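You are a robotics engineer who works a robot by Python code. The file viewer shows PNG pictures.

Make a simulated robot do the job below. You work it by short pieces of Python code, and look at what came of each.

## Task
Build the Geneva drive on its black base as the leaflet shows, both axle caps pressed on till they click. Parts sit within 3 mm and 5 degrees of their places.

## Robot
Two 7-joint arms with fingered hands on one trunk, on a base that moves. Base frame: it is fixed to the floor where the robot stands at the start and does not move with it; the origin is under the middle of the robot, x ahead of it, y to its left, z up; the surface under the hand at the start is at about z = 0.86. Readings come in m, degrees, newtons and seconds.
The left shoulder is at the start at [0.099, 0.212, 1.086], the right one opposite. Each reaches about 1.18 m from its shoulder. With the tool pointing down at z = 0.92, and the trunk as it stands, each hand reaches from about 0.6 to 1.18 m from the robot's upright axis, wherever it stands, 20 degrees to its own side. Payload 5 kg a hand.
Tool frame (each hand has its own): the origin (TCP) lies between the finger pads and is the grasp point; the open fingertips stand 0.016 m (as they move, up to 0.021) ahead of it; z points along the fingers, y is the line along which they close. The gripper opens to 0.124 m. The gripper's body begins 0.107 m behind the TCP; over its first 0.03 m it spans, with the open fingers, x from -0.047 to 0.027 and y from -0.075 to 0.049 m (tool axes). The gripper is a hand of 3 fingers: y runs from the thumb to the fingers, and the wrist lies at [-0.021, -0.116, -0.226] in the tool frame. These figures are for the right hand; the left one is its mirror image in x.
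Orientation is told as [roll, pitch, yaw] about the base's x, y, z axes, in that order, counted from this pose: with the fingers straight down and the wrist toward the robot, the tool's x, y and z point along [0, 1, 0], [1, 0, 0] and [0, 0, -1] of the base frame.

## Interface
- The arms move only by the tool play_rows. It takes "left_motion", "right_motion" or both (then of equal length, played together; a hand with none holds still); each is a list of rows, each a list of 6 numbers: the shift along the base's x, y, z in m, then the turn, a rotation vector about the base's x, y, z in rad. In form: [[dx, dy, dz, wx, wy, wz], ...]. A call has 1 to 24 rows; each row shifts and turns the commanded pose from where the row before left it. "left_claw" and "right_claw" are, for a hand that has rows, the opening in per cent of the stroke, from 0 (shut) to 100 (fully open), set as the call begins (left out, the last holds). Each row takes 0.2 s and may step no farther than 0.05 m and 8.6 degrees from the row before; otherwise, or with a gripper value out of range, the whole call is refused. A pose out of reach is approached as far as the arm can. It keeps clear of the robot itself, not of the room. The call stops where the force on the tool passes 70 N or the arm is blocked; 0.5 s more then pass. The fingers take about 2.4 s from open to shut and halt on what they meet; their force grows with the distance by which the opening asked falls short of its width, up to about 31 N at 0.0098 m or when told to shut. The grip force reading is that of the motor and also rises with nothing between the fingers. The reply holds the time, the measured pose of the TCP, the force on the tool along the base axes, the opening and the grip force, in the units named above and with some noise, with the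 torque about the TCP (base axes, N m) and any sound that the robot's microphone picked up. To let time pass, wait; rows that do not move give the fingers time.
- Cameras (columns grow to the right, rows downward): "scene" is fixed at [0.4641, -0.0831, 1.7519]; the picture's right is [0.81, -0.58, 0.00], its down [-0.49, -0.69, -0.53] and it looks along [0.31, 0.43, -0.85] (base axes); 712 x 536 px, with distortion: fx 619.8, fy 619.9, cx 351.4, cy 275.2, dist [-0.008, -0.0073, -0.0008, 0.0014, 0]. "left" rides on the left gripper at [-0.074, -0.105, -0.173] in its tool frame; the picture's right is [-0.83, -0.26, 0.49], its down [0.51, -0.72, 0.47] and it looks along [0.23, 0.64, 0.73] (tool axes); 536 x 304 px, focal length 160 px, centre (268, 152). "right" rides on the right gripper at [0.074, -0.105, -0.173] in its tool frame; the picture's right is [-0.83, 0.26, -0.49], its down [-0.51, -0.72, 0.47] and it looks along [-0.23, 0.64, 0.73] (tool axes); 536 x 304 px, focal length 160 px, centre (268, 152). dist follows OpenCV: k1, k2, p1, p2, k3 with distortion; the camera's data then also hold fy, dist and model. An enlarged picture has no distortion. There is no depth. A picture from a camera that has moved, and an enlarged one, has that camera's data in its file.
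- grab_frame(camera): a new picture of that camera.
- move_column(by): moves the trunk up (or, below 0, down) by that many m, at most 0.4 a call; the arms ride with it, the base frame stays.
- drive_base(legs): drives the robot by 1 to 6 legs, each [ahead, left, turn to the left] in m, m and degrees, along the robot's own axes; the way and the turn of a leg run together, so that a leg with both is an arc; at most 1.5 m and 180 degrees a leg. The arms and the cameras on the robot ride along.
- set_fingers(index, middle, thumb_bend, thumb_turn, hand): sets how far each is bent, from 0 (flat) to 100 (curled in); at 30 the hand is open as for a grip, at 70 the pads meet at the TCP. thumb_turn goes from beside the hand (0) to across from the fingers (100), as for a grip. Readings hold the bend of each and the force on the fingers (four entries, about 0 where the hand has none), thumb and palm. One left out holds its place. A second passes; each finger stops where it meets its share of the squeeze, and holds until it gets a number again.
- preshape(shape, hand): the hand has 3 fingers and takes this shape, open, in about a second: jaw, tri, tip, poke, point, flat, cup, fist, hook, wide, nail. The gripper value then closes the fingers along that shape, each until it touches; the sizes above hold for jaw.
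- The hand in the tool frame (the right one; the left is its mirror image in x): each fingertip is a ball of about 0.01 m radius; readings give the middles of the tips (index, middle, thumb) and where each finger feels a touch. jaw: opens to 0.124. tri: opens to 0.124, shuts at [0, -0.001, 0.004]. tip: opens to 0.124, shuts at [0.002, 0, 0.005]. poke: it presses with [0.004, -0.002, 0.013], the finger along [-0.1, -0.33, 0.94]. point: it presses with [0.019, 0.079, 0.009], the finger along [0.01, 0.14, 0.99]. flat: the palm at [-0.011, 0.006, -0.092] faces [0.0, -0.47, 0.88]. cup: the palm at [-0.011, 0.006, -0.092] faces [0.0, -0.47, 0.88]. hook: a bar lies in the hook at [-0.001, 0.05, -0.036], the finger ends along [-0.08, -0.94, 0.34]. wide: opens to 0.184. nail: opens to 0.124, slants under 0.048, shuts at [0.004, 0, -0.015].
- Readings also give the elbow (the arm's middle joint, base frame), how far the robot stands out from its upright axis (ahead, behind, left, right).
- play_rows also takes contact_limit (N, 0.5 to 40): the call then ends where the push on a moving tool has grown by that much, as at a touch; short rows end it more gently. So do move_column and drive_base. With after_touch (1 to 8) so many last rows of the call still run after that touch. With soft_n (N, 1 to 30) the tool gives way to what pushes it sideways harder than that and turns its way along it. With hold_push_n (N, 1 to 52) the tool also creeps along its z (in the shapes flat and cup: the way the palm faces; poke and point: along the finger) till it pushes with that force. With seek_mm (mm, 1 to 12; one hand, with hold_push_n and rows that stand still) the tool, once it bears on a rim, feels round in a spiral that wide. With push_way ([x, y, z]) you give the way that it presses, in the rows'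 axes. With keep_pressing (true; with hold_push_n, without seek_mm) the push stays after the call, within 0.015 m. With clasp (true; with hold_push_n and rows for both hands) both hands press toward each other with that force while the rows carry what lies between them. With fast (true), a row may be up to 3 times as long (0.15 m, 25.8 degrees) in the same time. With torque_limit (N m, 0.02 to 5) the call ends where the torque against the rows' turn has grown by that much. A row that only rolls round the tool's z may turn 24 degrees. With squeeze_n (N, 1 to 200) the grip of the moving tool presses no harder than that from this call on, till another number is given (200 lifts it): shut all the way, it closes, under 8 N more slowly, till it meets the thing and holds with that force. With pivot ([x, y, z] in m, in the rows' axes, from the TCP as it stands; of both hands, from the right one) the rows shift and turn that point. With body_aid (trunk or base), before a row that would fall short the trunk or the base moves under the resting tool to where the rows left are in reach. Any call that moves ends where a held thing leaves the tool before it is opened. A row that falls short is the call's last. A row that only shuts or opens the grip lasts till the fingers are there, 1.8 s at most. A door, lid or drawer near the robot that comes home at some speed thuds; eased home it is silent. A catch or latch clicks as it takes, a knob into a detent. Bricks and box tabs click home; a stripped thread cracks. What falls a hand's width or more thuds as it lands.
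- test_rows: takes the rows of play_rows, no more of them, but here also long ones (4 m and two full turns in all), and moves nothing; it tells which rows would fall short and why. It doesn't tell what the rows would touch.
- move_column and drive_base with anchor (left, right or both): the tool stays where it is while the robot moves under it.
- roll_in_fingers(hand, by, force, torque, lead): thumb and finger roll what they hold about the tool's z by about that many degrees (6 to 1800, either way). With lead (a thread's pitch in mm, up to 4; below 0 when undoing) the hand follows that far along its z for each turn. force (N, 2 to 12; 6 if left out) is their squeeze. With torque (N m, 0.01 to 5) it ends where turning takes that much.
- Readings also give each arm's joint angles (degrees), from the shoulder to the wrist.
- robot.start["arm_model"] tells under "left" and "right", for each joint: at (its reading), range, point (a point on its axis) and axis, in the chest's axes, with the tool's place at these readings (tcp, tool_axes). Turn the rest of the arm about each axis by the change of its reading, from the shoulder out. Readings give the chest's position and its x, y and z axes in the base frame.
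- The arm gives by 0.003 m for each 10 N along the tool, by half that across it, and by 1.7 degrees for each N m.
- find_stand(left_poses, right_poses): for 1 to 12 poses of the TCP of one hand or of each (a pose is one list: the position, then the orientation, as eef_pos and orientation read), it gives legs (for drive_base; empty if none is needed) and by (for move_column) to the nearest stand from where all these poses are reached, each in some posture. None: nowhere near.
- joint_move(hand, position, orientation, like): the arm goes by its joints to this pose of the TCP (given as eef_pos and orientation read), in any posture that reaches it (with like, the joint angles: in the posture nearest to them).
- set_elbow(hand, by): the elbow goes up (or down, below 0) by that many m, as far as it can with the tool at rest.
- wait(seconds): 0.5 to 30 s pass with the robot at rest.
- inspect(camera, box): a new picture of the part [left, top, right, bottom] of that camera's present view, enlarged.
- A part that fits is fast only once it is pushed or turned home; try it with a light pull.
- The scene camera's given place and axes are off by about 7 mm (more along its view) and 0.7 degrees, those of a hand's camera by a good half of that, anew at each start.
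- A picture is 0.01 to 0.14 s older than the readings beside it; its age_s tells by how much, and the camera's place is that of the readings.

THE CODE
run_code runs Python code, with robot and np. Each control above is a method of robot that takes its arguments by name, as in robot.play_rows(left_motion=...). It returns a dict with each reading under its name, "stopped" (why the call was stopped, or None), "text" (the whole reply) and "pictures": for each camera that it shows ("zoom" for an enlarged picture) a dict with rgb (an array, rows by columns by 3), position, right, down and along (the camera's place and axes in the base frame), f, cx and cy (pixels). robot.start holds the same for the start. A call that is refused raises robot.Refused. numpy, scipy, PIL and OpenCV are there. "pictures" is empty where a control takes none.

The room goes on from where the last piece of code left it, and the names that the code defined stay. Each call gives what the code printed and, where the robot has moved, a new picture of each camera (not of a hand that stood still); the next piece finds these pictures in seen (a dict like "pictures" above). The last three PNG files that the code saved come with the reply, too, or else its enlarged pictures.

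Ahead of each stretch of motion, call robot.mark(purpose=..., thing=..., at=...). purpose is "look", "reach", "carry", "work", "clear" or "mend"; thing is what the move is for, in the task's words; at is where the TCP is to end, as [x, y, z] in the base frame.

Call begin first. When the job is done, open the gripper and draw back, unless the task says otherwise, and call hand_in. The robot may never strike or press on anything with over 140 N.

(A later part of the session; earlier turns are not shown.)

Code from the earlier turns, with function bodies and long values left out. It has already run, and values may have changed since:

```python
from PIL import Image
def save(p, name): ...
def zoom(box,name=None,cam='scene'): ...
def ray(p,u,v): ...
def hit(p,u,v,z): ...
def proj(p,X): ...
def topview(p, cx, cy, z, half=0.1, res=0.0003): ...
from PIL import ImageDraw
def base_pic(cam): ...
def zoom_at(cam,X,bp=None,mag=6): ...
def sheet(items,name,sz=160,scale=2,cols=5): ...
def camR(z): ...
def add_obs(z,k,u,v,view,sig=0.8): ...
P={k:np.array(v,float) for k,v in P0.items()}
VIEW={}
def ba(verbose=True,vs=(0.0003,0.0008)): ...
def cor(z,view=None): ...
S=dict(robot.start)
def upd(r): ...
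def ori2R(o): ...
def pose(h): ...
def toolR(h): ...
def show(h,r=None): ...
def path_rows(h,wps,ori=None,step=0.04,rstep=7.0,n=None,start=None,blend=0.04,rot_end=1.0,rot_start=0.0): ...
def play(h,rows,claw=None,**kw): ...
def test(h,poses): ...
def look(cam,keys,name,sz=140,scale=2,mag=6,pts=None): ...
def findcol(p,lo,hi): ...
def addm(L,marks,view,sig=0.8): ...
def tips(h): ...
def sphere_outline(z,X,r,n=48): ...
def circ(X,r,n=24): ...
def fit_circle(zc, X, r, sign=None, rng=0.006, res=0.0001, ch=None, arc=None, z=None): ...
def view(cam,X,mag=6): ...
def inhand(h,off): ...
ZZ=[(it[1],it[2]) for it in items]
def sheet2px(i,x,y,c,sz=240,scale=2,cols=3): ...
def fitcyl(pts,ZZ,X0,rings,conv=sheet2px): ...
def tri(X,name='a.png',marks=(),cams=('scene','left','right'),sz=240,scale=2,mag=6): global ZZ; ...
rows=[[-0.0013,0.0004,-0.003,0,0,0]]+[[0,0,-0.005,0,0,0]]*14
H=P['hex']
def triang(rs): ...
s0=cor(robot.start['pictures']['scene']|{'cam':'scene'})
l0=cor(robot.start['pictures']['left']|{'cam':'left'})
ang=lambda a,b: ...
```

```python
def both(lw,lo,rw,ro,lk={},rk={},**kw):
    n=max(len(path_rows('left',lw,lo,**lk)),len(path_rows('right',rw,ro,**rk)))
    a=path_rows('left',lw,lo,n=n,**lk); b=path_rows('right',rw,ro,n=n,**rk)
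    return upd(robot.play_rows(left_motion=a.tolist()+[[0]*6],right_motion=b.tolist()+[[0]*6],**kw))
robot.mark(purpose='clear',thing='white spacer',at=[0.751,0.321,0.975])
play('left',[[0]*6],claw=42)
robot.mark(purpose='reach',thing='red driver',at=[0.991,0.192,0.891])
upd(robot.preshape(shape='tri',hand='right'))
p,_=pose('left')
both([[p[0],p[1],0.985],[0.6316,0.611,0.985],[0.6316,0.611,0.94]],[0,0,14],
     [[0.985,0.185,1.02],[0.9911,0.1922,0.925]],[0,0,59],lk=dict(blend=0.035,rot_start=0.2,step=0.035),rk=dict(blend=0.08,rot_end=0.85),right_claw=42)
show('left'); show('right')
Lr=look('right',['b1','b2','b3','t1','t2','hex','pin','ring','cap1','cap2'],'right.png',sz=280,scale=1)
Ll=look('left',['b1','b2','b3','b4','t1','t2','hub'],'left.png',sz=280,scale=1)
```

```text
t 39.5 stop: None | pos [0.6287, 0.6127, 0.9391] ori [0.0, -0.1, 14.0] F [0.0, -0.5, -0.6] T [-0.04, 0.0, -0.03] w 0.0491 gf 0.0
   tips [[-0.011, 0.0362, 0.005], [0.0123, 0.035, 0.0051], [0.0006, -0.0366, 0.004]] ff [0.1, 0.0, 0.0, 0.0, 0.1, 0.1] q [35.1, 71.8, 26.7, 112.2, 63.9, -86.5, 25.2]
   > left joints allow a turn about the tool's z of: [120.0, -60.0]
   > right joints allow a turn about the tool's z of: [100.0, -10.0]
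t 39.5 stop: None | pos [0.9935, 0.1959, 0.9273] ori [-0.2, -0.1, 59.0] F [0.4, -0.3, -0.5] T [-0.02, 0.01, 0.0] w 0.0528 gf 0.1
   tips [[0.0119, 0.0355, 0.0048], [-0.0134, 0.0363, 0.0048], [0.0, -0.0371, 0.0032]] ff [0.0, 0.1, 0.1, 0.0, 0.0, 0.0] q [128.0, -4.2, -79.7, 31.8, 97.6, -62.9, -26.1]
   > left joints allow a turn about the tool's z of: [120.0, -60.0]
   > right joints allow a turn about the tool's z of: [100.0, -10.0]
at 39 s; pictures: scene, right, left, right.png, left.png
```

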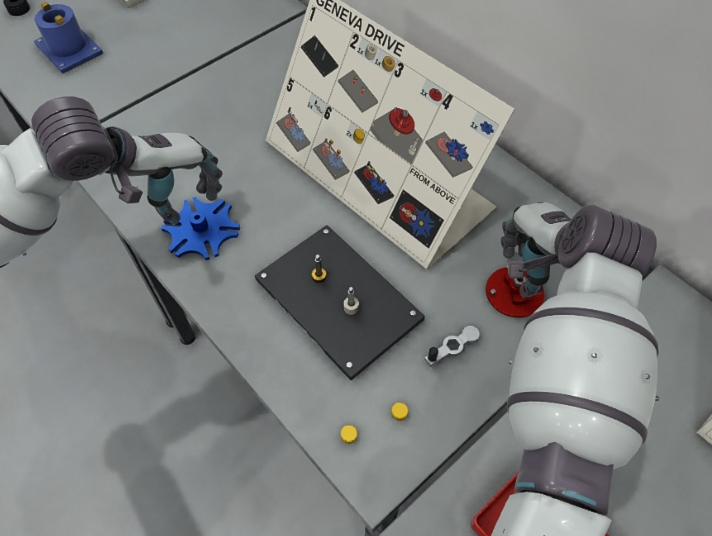

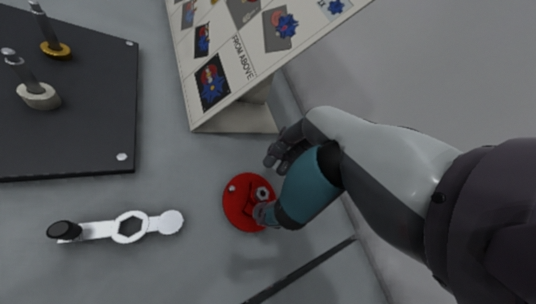

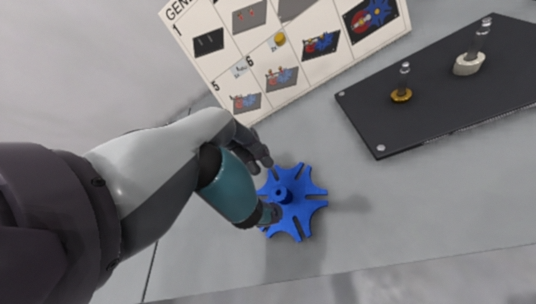

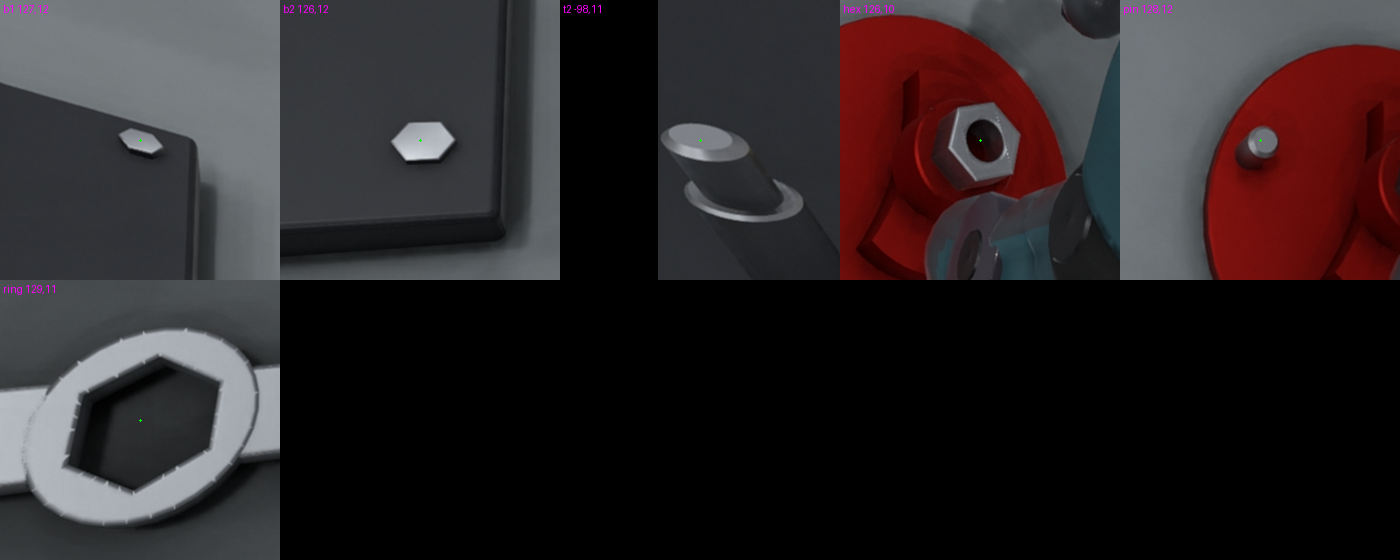

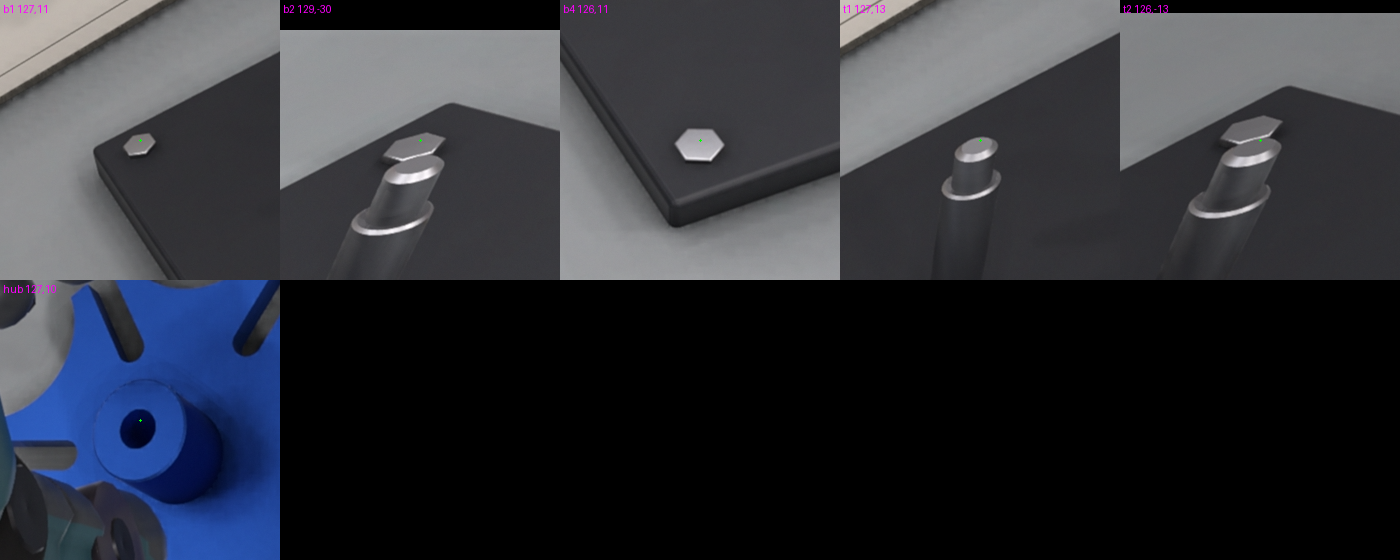

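```python
addm(Lr,dict(b1=(141,140),b2=(423,141),t2=(700,137),hex=(983,141),pin=(1263,141),ring=(147,423)),'right2',1.0)
addm(Ll,dict(b1=(139,144),b2=(415,147),b4=(699,144),t1=(977,146),t2=(1252,148),hub=(138,429)),'left2',1.0)
ba(vs=(0.0007,0.001)); print({k:(v[:3]*1000).round(1) for k,v in VIEW.items()})
zw=view('scene',P['hub']-[0,0,0.03],5); save(zw,'a.png')
def topv(zc,X,half,res): return topview(zc|{'cx':zc['cx']-.5,'cy':zc['cy']-.5},X[0],X[1],X[2],half,res)
zl=view('left',P['hub']-[0,0,0.03],3)
Xd=np.r_[P['hub'][:2],0.867]
Image.fromarray(np.hstack([topv(cor(zw),Xd,0.08,0.00022),topv(cor(zl,'left2'),Xd,0.08,0.00022)])).save('b.png')
```

```text
scene [ 0.1 -5.4  7.3] [-0.14 -0.22  0.11] sd [2.  1.9 2.4]
left [ 1.  -0.9 -6.1] [-0.19 -0.12  0.05] sd [0.8 0.8 1.2]
right [-3.4  1.1 -3.5] [ 0.13  0.13 -0.28] sd [1.2 1.  1.3]
Ltip0 [0.8033 0.5449 0.9311] [0.5 0.5 0.6]
Ltip2 [0.7471 0.5463 0.9317] [0.5 0.5 0.6]
b1 [0.8034 0.4694 0.874 ] [0.6 0.7 0.9]
b2 [0.8247 0.2547 0.874 ] [0.9 0.8 0.9]
b3 [0.6896 0.2412 0.874 ] [0.8 0.8 0.9]
b4 [0.6682 0.4558 0.874 ] [0.6 0.7 0.9]
cap1 [0.7079 0.1399 0.8721] [1.  1.  1.2]
cap2 [0.6274 0.1561 0.8715] [1.  1.  1.2]
gold [0.773  0.5484 0.8677] [0.7 1.  1.2]
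hex [0.9918 0.1918 0.9002] [1.2 1.  1.2]
hub [0.6318 0.6141 0.8928] [0.7 1.2 1.6]
pin [0.9556 0.209  0.8758] [1.1 1.  1. ]
ring [0.8427 0.1758 0.8681] [1.  0.9 1. ]
t1 [0.742  0.3998 0.9342] [0.6 0.6 0.9]
t2 [0.7499 0.3205 0.9342] [0.7 0.7 0.9]
white [0.5872 0.3592 0.8763] [0.7 0.8 1.2]
rms 0.34794541848110583 []
{'left0': array([ 0.2,  0.4, -0. ]), 'right0': array([ 0.1,  0.1, -0.4]), 'left1': array([0.1, 0. , 0.4]), 'left2': array([-0.2, -0.5, -0.6]), 'right2': array([-0.3,  0. ,  0.3])}
at 39 s; pictures: a.png, b.png
```

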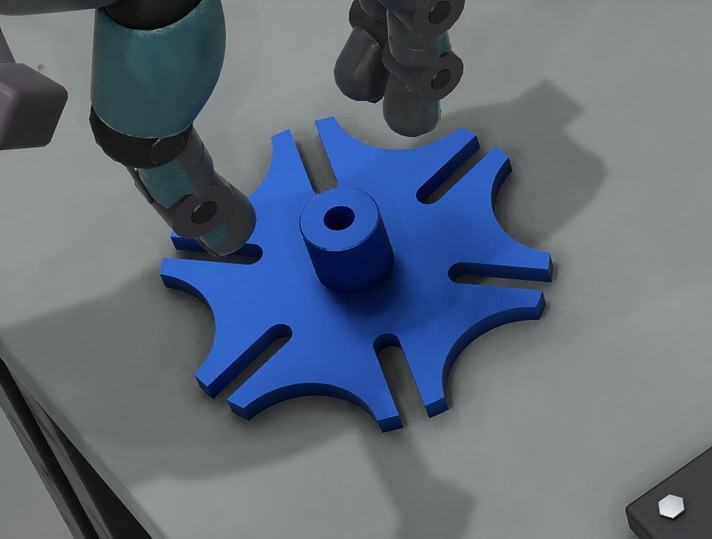

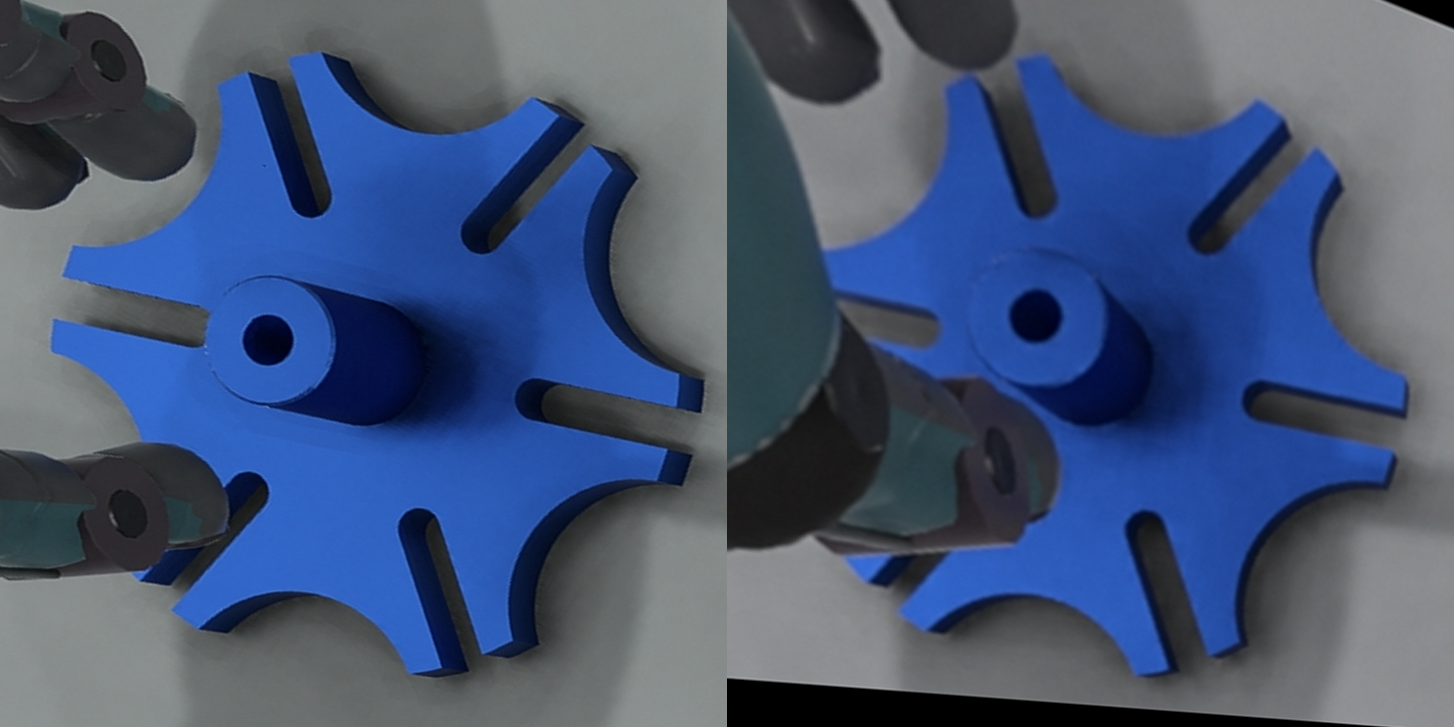

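```python
print(S['chest position'],S['chest axes'])
rows=path_rows('right',[[0.9920,0.1922,0.8920]],ori=[0,0,59],step=0.012)
play('right',rows.tolist()+[[0]*6]); show('right'); print(S['left_eef_pos'])
tri(P['hex']-[0,0,.012],marks=[circ(P['hex']-[0,0,.0105],0.014)],mag=4)
```

```text
[0.0838, 0.0001, 1.0963] [[0.8065, 0.0001, -0.5912], [0.0, 1.0, 0.0001], [0.5912, -0.0001, 0.8065]]
t 41.0 stop: None | pos [0.99, 0.1904, 0.8915] ori [0.2, 0.0, 58.9] F [0.4, -0.2, 0.7] T [0.03, -0.02, 0.04] w 0.0528 gf 0.0
   tips [[0.0119, 0.0355, 0.0048], [-0.0134, 0.0363, 0.0048], [0.0, -0.0371, 0.0032]] ff [0.1, 0.0, 0.0, 0.0, 0.0, 0.0] q [125.0, -2.4, -80.9, 34.8, 97.3, -60.4, -25.6]
   > right joints allow a turn about the tool's z of: [100.0, -10.0]
[0.6285, 0.613, 0.9392]
at 41 s; pictures: scene, right, a.png
```

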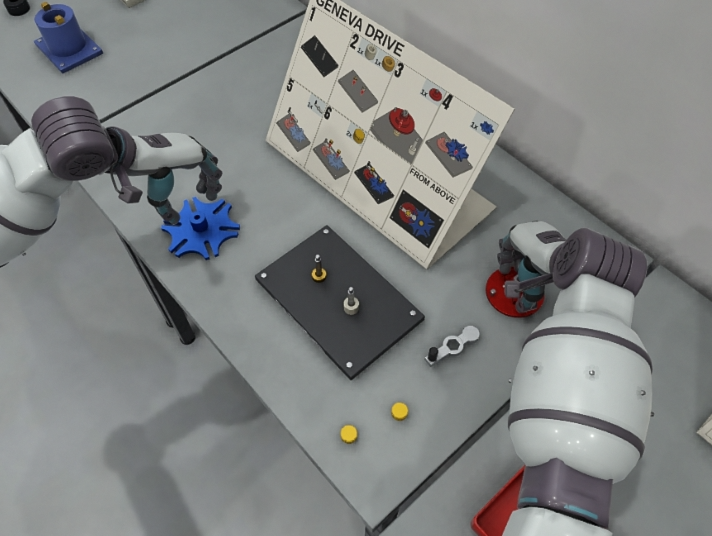

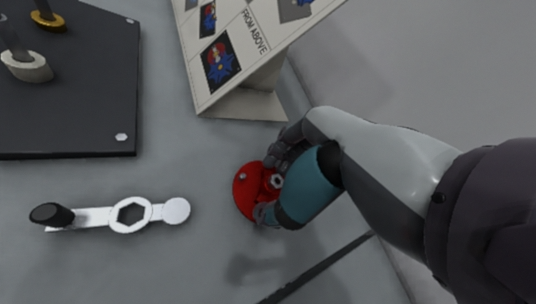

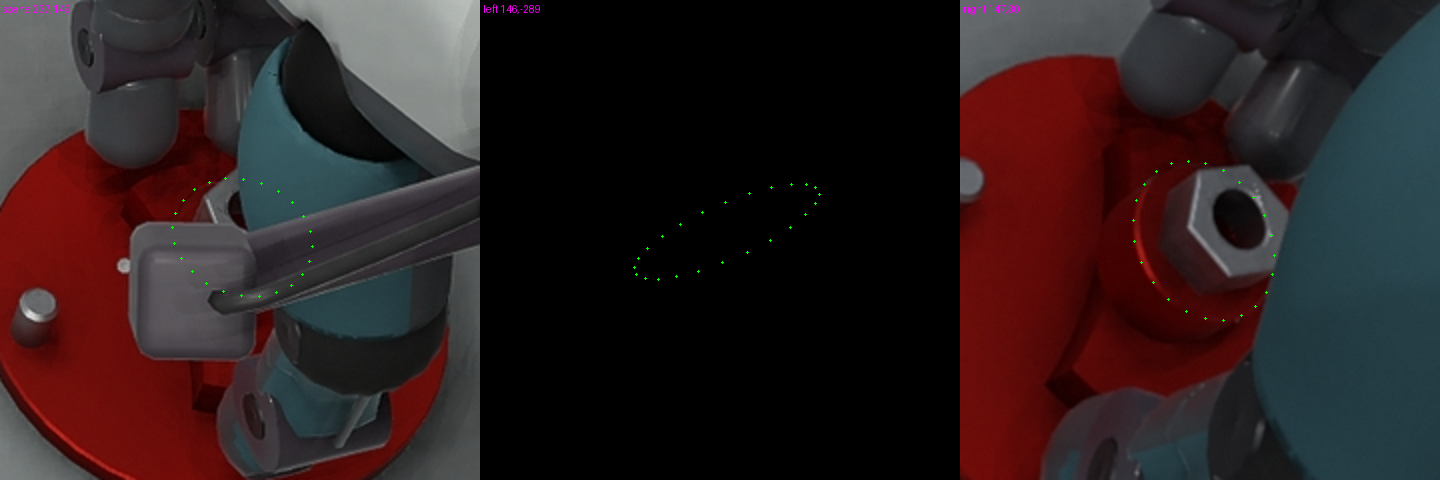

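```python
play('right',[[0.0017,0.0013,0,0,0,0]]+[[0]*6]*8,claw=0,squeeze_n=16); show('right')
tri(P['hex']-[0,0,.012],marks=[circ(P['hex']-[0,0,.0105],0.014),P['pin']],mag=4,cams=('scene','right'),sz=300)
```

```text
t 42.9 stop: None | pos [0.9912, 0.1915, 0.8912] ori [0.3, -0.1, 58.9] F [0.1, -0.3, 3.1] T [0.06, 0.03, -0.11] w 0.0298 gf 16.2
   tips [[0.0131, 0.0225, 0.0048], [-0.0134, 0.0297, 0.0051], [0.0005, -0.0239, 0.0034]] ff [8.9, 3.4, 0.1, 0.0, 10.8, 0.1] q [125.1, -2.8, -80.6, 33.8, 97.5, -60.5, -26.1]
   > left_mean force: [0.02, -0.05, 0.01]
   > right_mean force: [0.36, 0.76, 2.22]
   > right_touch: [[0.0086, 0.0247, 0.0159], [-0.0072, 0.0266, 0.015], [-0.0047, -0.0264, 0.015]]
   > right joints allow a turn about the tool's z of: [100.0, -10.0]
at 43 s; pictures: scene, right, a.png
```

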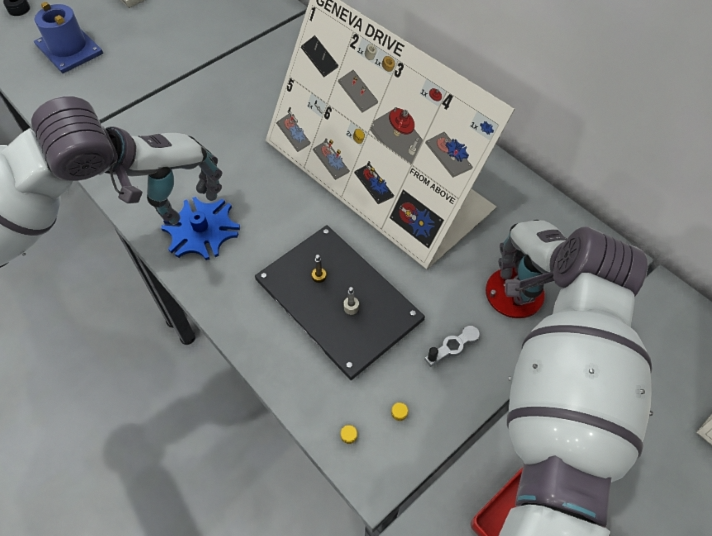

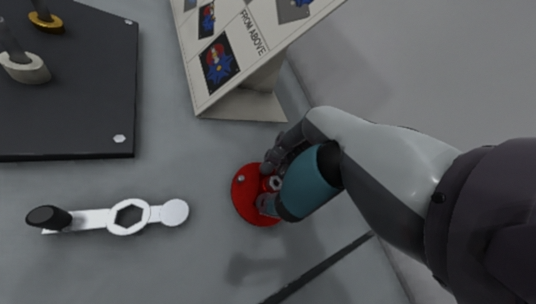

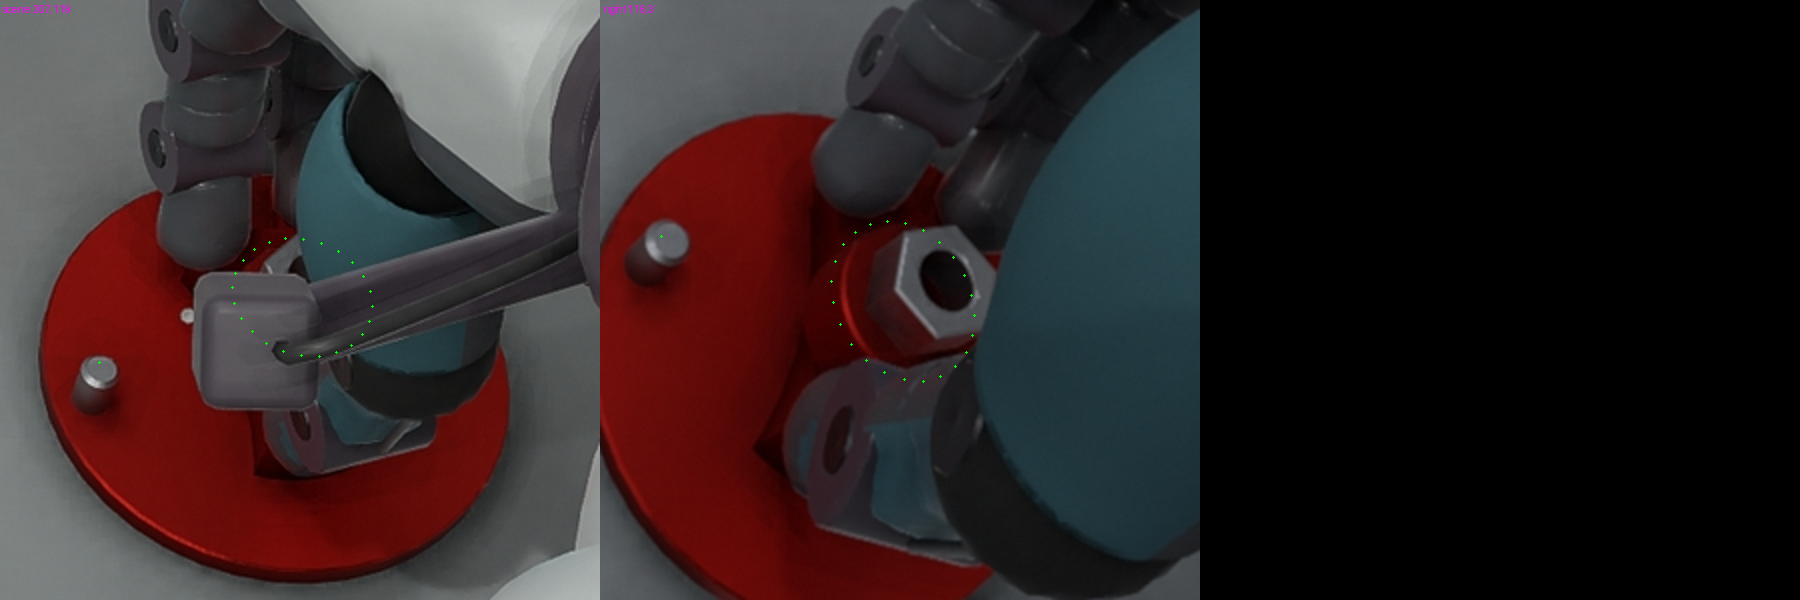

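```python
robot.mark(purpose='mend',thing='red driver',at=[0.991,0.191,0.8927])
play('right',[[0]*6,[0]*6,[0,0,0.0016,0,0,0],[0]*6],claw=32); show('right')
if S['right_eef_pos'][2]>0.8922:
    play('right',[[0]*6]*8,claw=0,squeeze_n=16); show('right')
tri(P['hex']-[0,0,.012],marks=[circ(P['hex']-[0,0,.0105],0.014),P['pin']],mag=4,cams=('scene','right'),sz=300)
```

```text
t 44.8 stop: None | pos [0.9914, 0.1912, 0.8915] ori [0.3, 0.0, 58.9] F [0.1, -0.7, -0.1] T [-0.02, -0.04, 0.04] w 0.0399 gf 0.1
   tips [[0.0122, 0.0288, 0.005], [-0.0113, 0.0291, 0.0049], [0.0007, -0.0296, 0.0032]] ff [0.0, 0.0, 0.0, 0.0, 0.0, 0.0] q [125.1, -2.9, -80.6, 33.7, 97.4, -60.7, -26.2]
   > right joints allow a turn about the tool's z of: [100.0, -10.0]
at 45 s; pictures: scene, right, a.png
```

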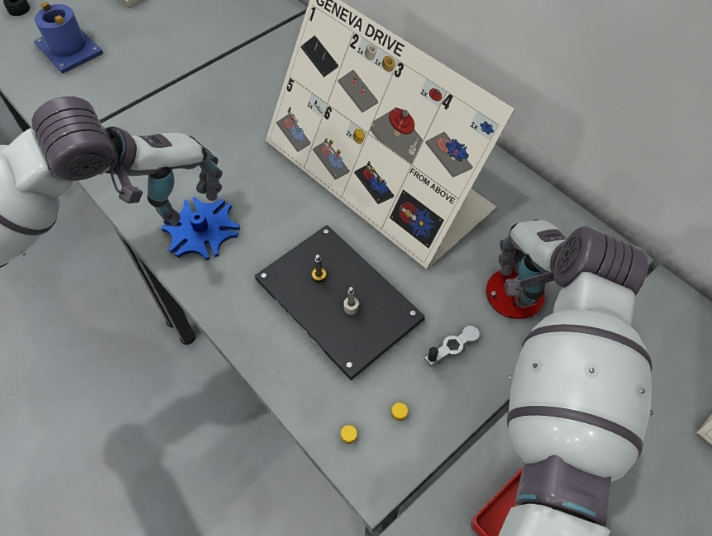

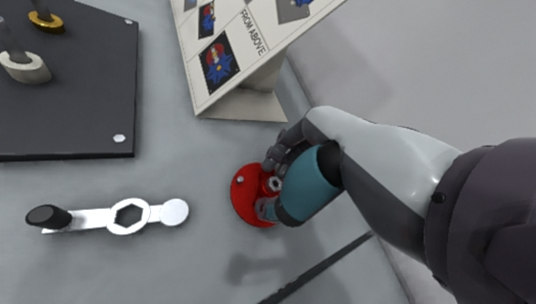

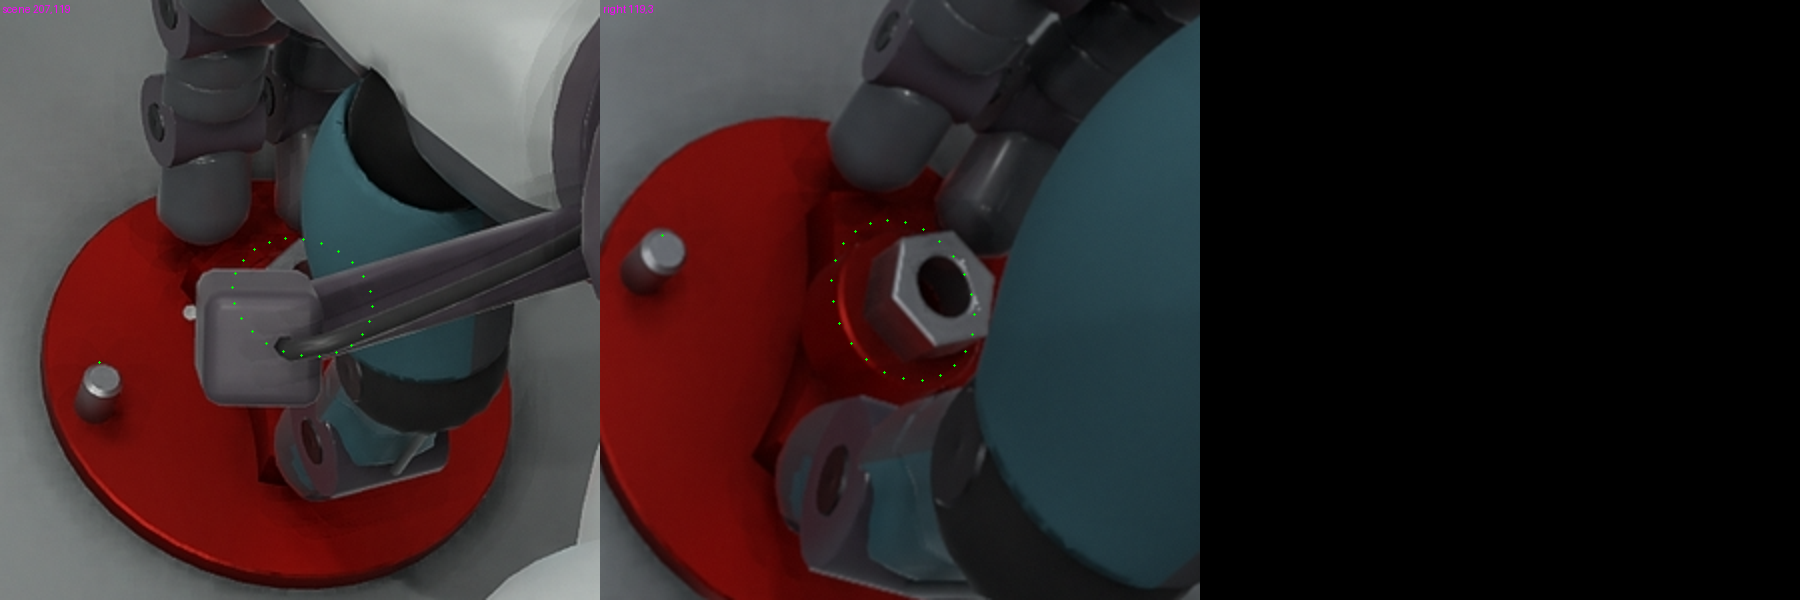

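```python
conv2=lambda i,x,y,c: sheet2px(i,x,y,c,sz=300,scale=2)
zr,cr=ZZ[1]; zs,cs=ZZ[0]
hx=hit(cor(zr),*conv2(1,944,285,cr),0.900); pn=hit(cor(zr),*conv2(1,663,250,cr),0.876); pn2=hit(cor(zs),*conv2(0,102,378,cs),0.876)
red=lambda im: im[...,0]-im[...,1]
dc=fit_circle(cor(zs),np.r_[hx[:2],0.8648],0.0475,sign=-1,ch=red,arc=lambda a:np.abs(a-60)<70)
print(hx,pn,pn2,dc,np.degrees(np.arctan2(*(pn-hx)[1::-1])))
p,_=pose('right'); d=np.r_[hx[:2]-p[:2],0.0013]; print(d)
play('right',[list(d)+[0,0,0],[0]*6]); show('right')
```

```text
[0.99297922 0.19040181 0.9       ] [0.95543777 0.20627835 0.876     ] [0.95348072 0.20583126 0.876     ] [0.98962922 0.18925181 0.8648    ] 157.0761650319069
[ 0.00157922 -0.00079819  0.0013    ]
t 45.4 stop: None | pos [0.9926, 0.1891, 0.8934] ori [0.4, 0.0, 58.9] F [0.5, 0.4, 0.3] T [-0.01, -0.05, 0.01] w 0.0405 gf 0.1
   tips [[0.0122, 0.0288, 0.005], [-0.0118, 0.0302, 0.005], [-0.0002, -0.0312, 0.0028]] ff [0.1, 0.0, 0.0, 0.0, 0.0, 0.1] q [125.2, -3.1, -80.4, 33.0, 97.5, -60.9, -26.7]
   > right joints allow a turn about the tool's z of: [100.0, -10.0]
at 45 s; pictures: scene
```

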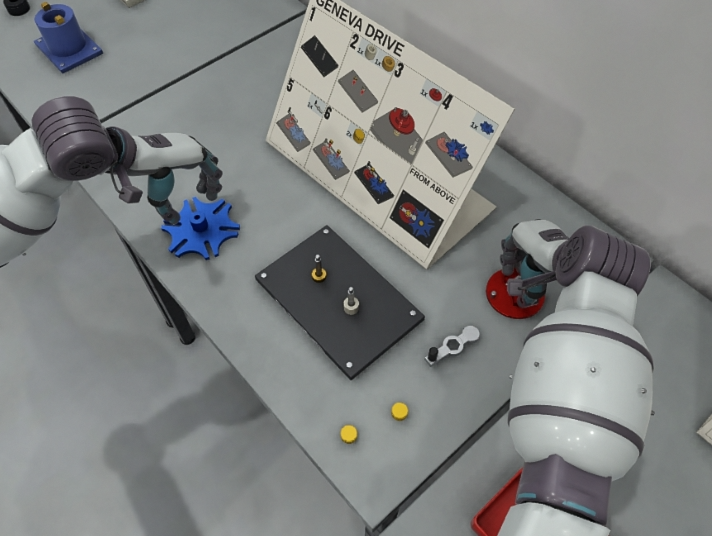

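```python
play('right',[[0]*6]*2+[[0,0,-0.001,0,0,0]]*3,claw=19,contact_limit=1.5); show('right')
play('right',[[0]*6]*6,claw=0,squeeze_n=16); show('right')
tri(P['hex']-[0,0,.012],marks=[circ(P['hex']-[0,0,.0105],0.014),P['pin']],mag=4,cams=('scene','right'),sz=300)
```

```text
t 47.5 stop: stopped in row 5 (right hand): the force on the tool changed by as much as was asked; the commanded pose now lies on the row's line, as far along as the tool got | pos [0.9926, 0.1893, 0.8935] ori [0.3, -0.2, 58.9] F [0.3, 0.1, -0.6] T [0.06, -0.06, -0.03] w 0.0249 gf 9.9
   tips [[0.013, 0.0239, 0.0051], [-0.0127, 0.0174, 0.0028], [0.0, -0.0228, 0.0032]] ff [5.8, 0.8, 0.1, 0.1, 7.6, 0.1] q [125.2, -3.0, -80.4, 33.2, 97.4, -60.8, -26.6]
   > right_touch: [[0.0071, 0.026, 0.0161], [-0.0068, 0.0109, 0.0029], [-0.0002, -0.0152, 0.0042]]
   > right joints allow a turn about the tool's z of: [100.0, -10.0]
   > stopped in row 5 (right hand): the force on the tool changed by as much as was asked; the commanded pose now lies on the row's line, as far along as the tool got
t 49.2 stop: None | pos [0.9926, 0.1893, 0.8939] ori [0.4, -0.2, 58.9] F [1.9, 0.2, 2.1] T [0.06, -0.01, -0.01] w 0.0216 gf 11.4
   tips [[0.0122, 0.0225, 0.0062], [-0.0122, 0.0181, 0.0029], [0.0006, -0.0218, 0.0034]] ff [8.0, 3.5, 0.1, 0.0, 12.8, 0.0] q [125.2, -3.1, -80.3, 33.1, 97.5, -60.8, -26.6]
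   > left_mean force: [-0.04, 0.08, 0.08]
   > right_mean force: [0.56, -0.22, 1.13]
   > right_touch: [[0.0072, 0.0262, 0.0167], [-0.0078, 0.0112, 0.0034], [0.0, -0.0163, 0.0055]]
   > right joints allow a turn about the tool's z of: [100.0, -10.0]
at 49 s; pictures: scene, right, a.png
```

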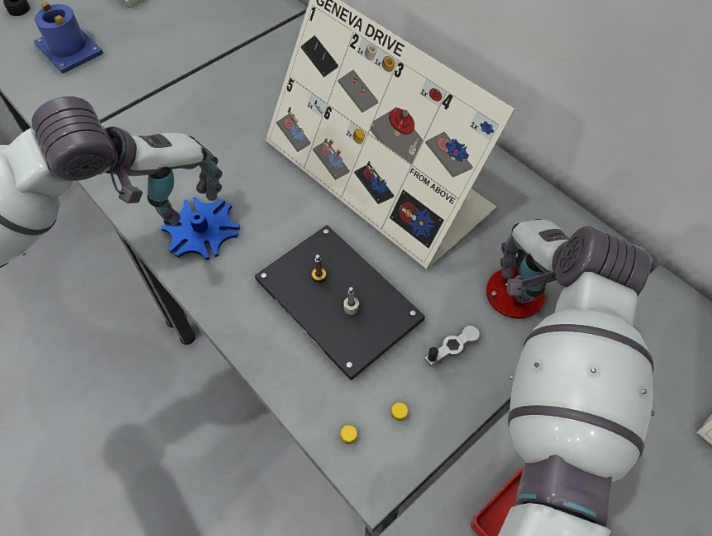

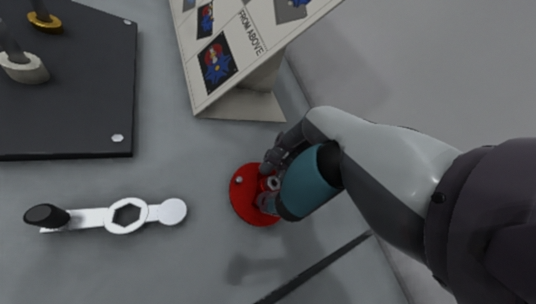

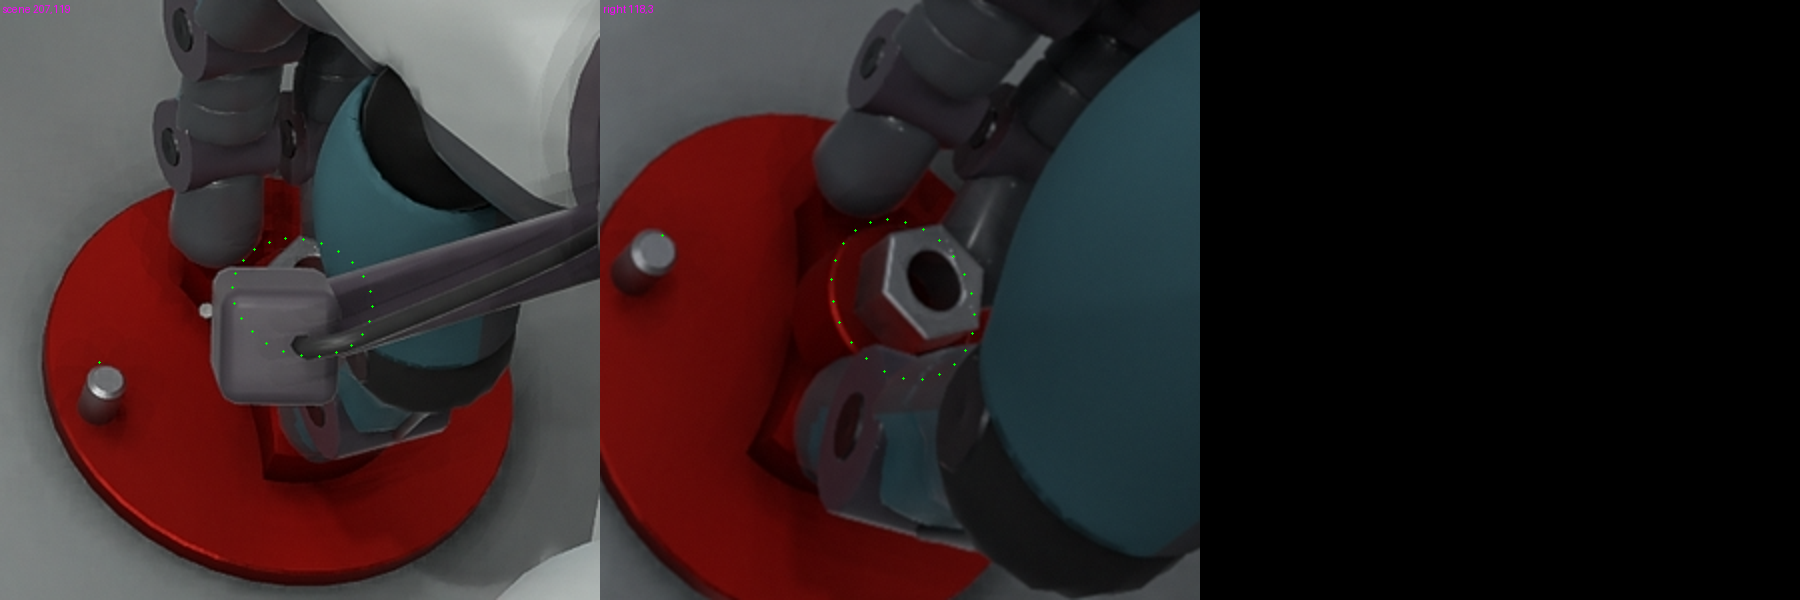

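```python
play('right',[[0]*6,[0]*6,[0,0,0.0018,0,0,0],[0]*6],claw=26); show('right')
```

```text
t 51.1 stop: None | pos [0.9924, 0.1891, 0.8943] ori [0.3, 0.1, 58.9] F [-0.1, 0.4, 0.2] T [-0.04, 0.02, -0.02] w 0.0324 gf 0.1
   tips [[0.0121, 0.0265, 0.0044], [-0.0119, 0.0254, 0.0048], [-0.0004, -0.0268, 0.0034]] ff [0.0, 0.0, 0.1, 0.1, 0.1, 0.0] q [125.3, -3.1, -80.3, 33.1, 97.4, -61.0, -26.6]
   > right joints allow a turn about the tool's z of: [100.0, -10.0]
at 51 s; pictures: scene, right
```

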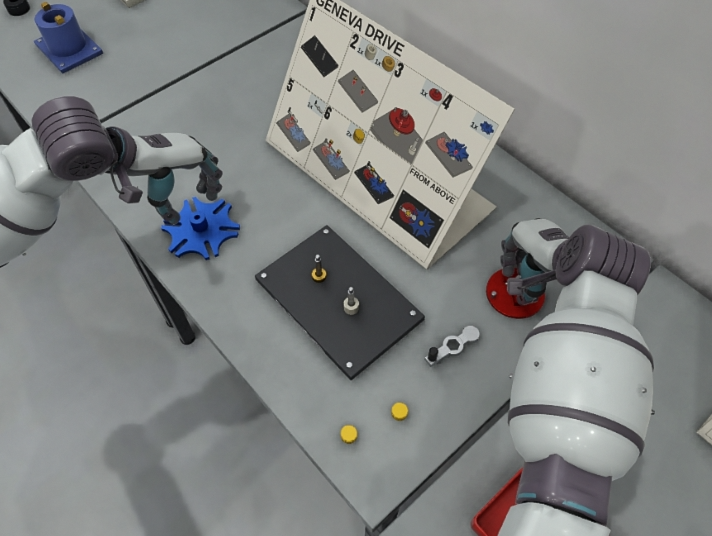

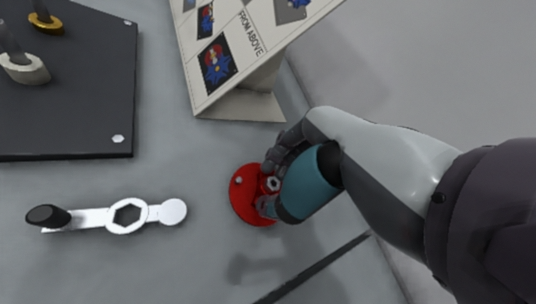

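```python
play('right',[[0,0,0.001,0,0,0]]+[[0]*6]*5,claw=0,squeeze_n=3); show('right')
```

```text
t 52.7 stop: None | pos [0.9931, 0.1883, 0.8955] ori [0.3, 0.1, 58.9] F [-0.1, -0.3, 0.2] T [-0.04, 0.01, -0.01] w 0.0189 gf 2.3
   tips [[0.0119, 0.0179, 0.0056], [-0.0122, 0.0169, 0.0051], [0.0002, -0.0245, 0.0044]] ff [1.8, 1.0, 0.1, 0.0, 2.4, 0.0] q [125.4, -3.3, -80.2, 32.7, 97.5, -61.1, -26.8]
   > left_mean force: [0.1, -0.12, -0.08]
   > right_mean force: [-0.01, -0.11, 0.38]
   > right_touch: [[0.0088, 0.0108, 0.0053], [-0.0071, 0.0098, 0.0053], [-0.0006, -0.0152, 0.0035]]
   > right joints allow a turn about the tool's z of: [100.0, -10.0]
at 53 s; pictures: scene, right
```

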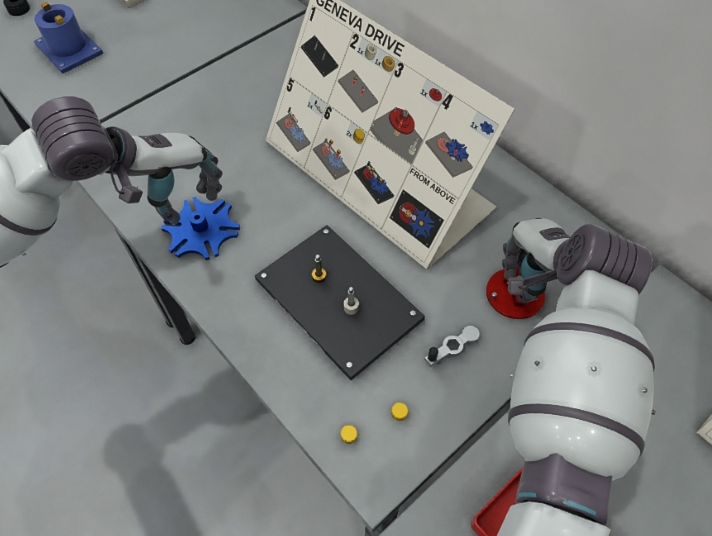

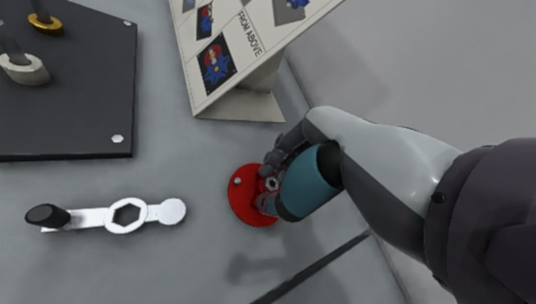

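```python
play('right',[[0]*6]*6,hold_push_n=9); show('right')
play('right',[[0]*6]*5,claw=0,squeeze_n=16); show('right')
tri(P['hex']-[0,0,.012],marks=[circ(P['hex']-[0,0,.0105],0.014),P['pin']],mag=4,cams=('scene','right'),sz=300)
```

```text
t 54.0 stop: None | pos [0.9937, 0.1874, 0.8941] ori [0.3, 0.0, 58.9] F [1.3, -0.3, 7.9] T [-0.06, 0.02, -0.03] w 0.0188 gf 2.9
   tips [[0.0119, 0.0179, 0.0056], [-0.0122, 0.0169, 0.0051], [0.0002, -0.0245, 0.0044]] ff [4.8, 1.8, 0.0, 0.0, 5.6, 0.1] q [125.1, -3.2, -80.1, 32.9, 97.2, -60.9, -26.7]
   > left_mean force: [0.28, -0.19, -0.2]
   > right_mean force: [0.86, 0.16, 6.11]
   > right_touch: [[0.0105, 0.0159, 0.012], [-0.0067, 0.0099, 0.0048], [-0.0008, -0.0234, 0.0123]]
   > right joints allow a turn about the tool's z of: [100.0, -10.0]
t 55.2 stop: None | pos [0.9934, 0.1873, 0.8939] ori [0.3, 0.2, 58.9] F [-0.2, -0.2, 8.4] T [-0.19, 0.1, 0.0] w 0.0186 gf 9.8
   tips [[0.0118, 0.0169, 0.0052], [-0.0131, 0.0157, 0.0047], [-0.0005, -0.0232, 0.0036]] ff [5.2, 4.4, 0.0, 0.0, 10.7, 0.0] q [125.1, -3.4, -80.2, 32.6, 97.2, -61.0, -26.8]
   > left_mean force: [-0.11, -0.01, 0.19]
   > right_mean force: [0.56, -0.38, 8.49]
   > right_touch: [[0.0094, 0.0121, 0.0069], [-0.009, 0.0102, 0.0061], [0.0006, -0.0241, 0.0127]]
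   > right joints allow a turn about the tool's z of: [100.0, -10.0]
at 55 s; pictures: scene, a.png
```

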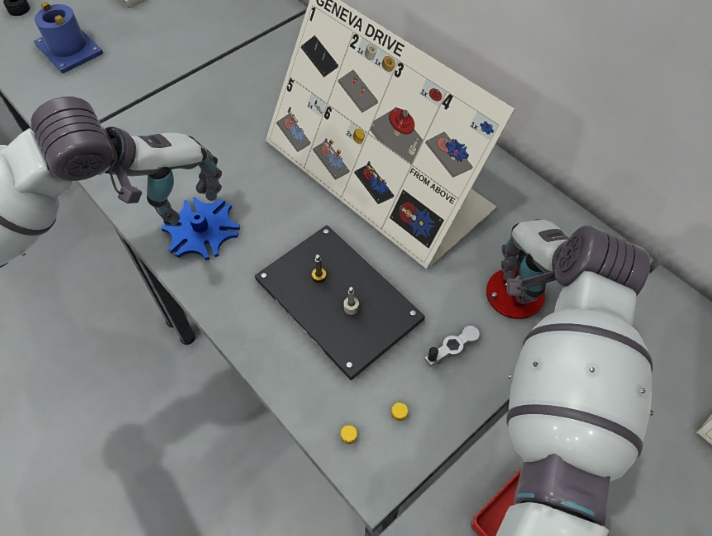

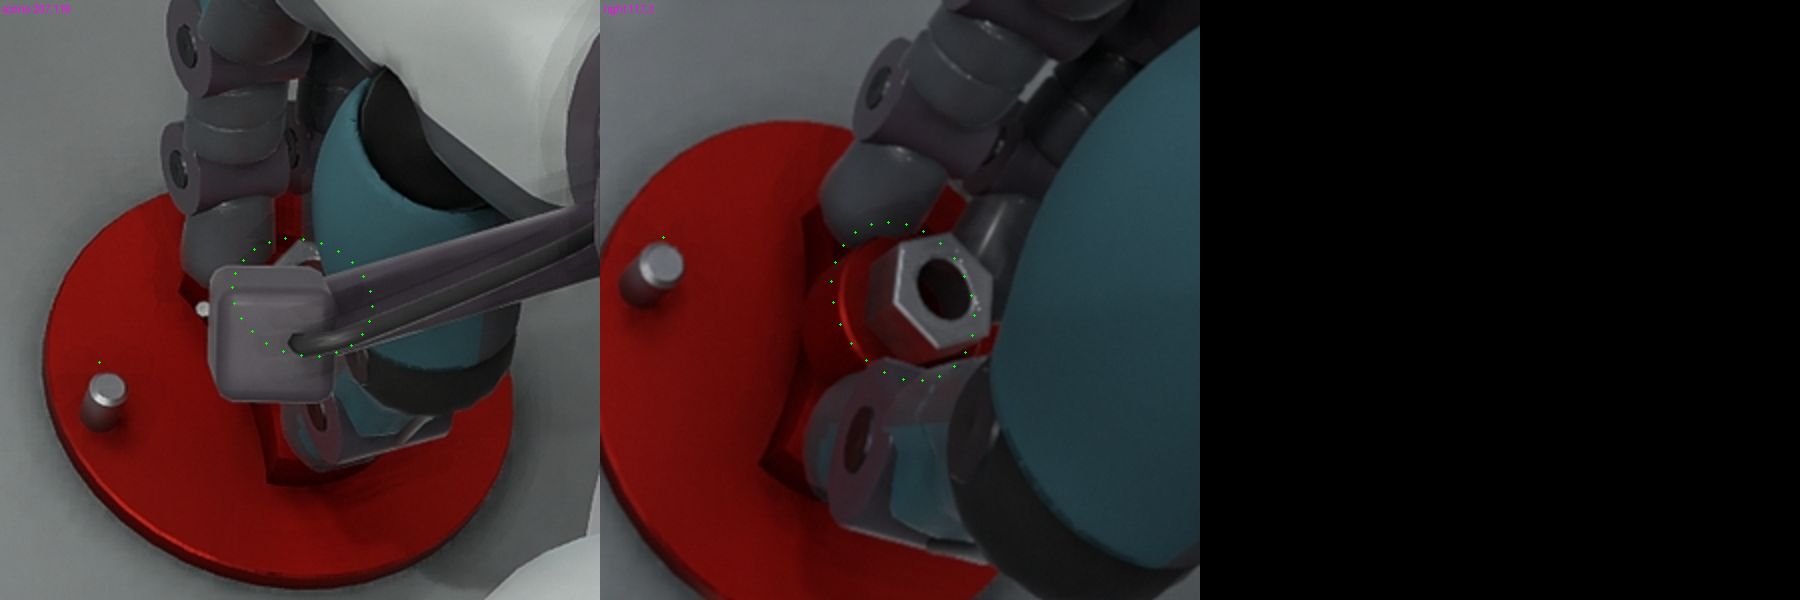

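```python
robot.mark(purpose='carry',thing='red driver',at=[0.742,0.400,0.913])
def totool(h,X): return toolR(h).T@(np.array(X)-pose(h)[0])
zr,cr=ZZ[1]
hx=hit(cor(zr),*conv2(1,944,290,cr),0.9012); pn=hit(cor(zr),*conv2(1,662,264,cr),0.8772)
hx_t,pn_t=totool('right',hx),totool('right',pn); print(hx,pn,hx_t,pn_t,np.degrees(np.arctan2(*(pn-hx)[1::-1])))
play('right',[[0,0,d,0,0,0] for d in (0.003,0.005,0.007,0.008,0.007)]+[[0]*6]); show('right')
tri(inhand('right',hx_t)-[0,0,.012],marks=[inhand('right',hx_t),inhand('right',pn_t),circ(inhand('right',hx_t)-[0,0,.0352],0.0475,48)],mag=4,cams=('scene','right'),sz=300)
```

```text
[0.99206201 0.18937587 0.9012    ] [0.95418579 0.20368954 0.8772    ] [ 0.00225614  0.00106089 -0.00729203] [ 0.04195545 -0.00616329  0.01694153] 159.29809248099974
t 56.6 stop: None | pos [0.9938, 0.1899, 0.9177] ori [0.3, 0.1, 58.9] F [-0.2, 0.3, -1.8] T [-0.01, -0.01, 0.01] w 0.0167 gf 15.9
   tips [[0.0118, 0.0169, 0.0052], [-0.0131, 0.0157, 0.0047], [-0.001, -0.0218, 0.0033]] ff [7.4, 6.8, 0.0, 0.1, 14.5, 0.0] q [126.5, -3.6, -79.0, 32.2, 97.0, -62.6, -26.6]
   > right_touch: [[0.0091, 0.0103, 0.0055], [-0.0091, 0.0106, 0.0049], [-0.001, -0.0148, 0.0043]]
   > right joints allow a turn about the tool's z of: [100.0, -10.0]
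at 57 s; pictures: scene, right, a.png
```

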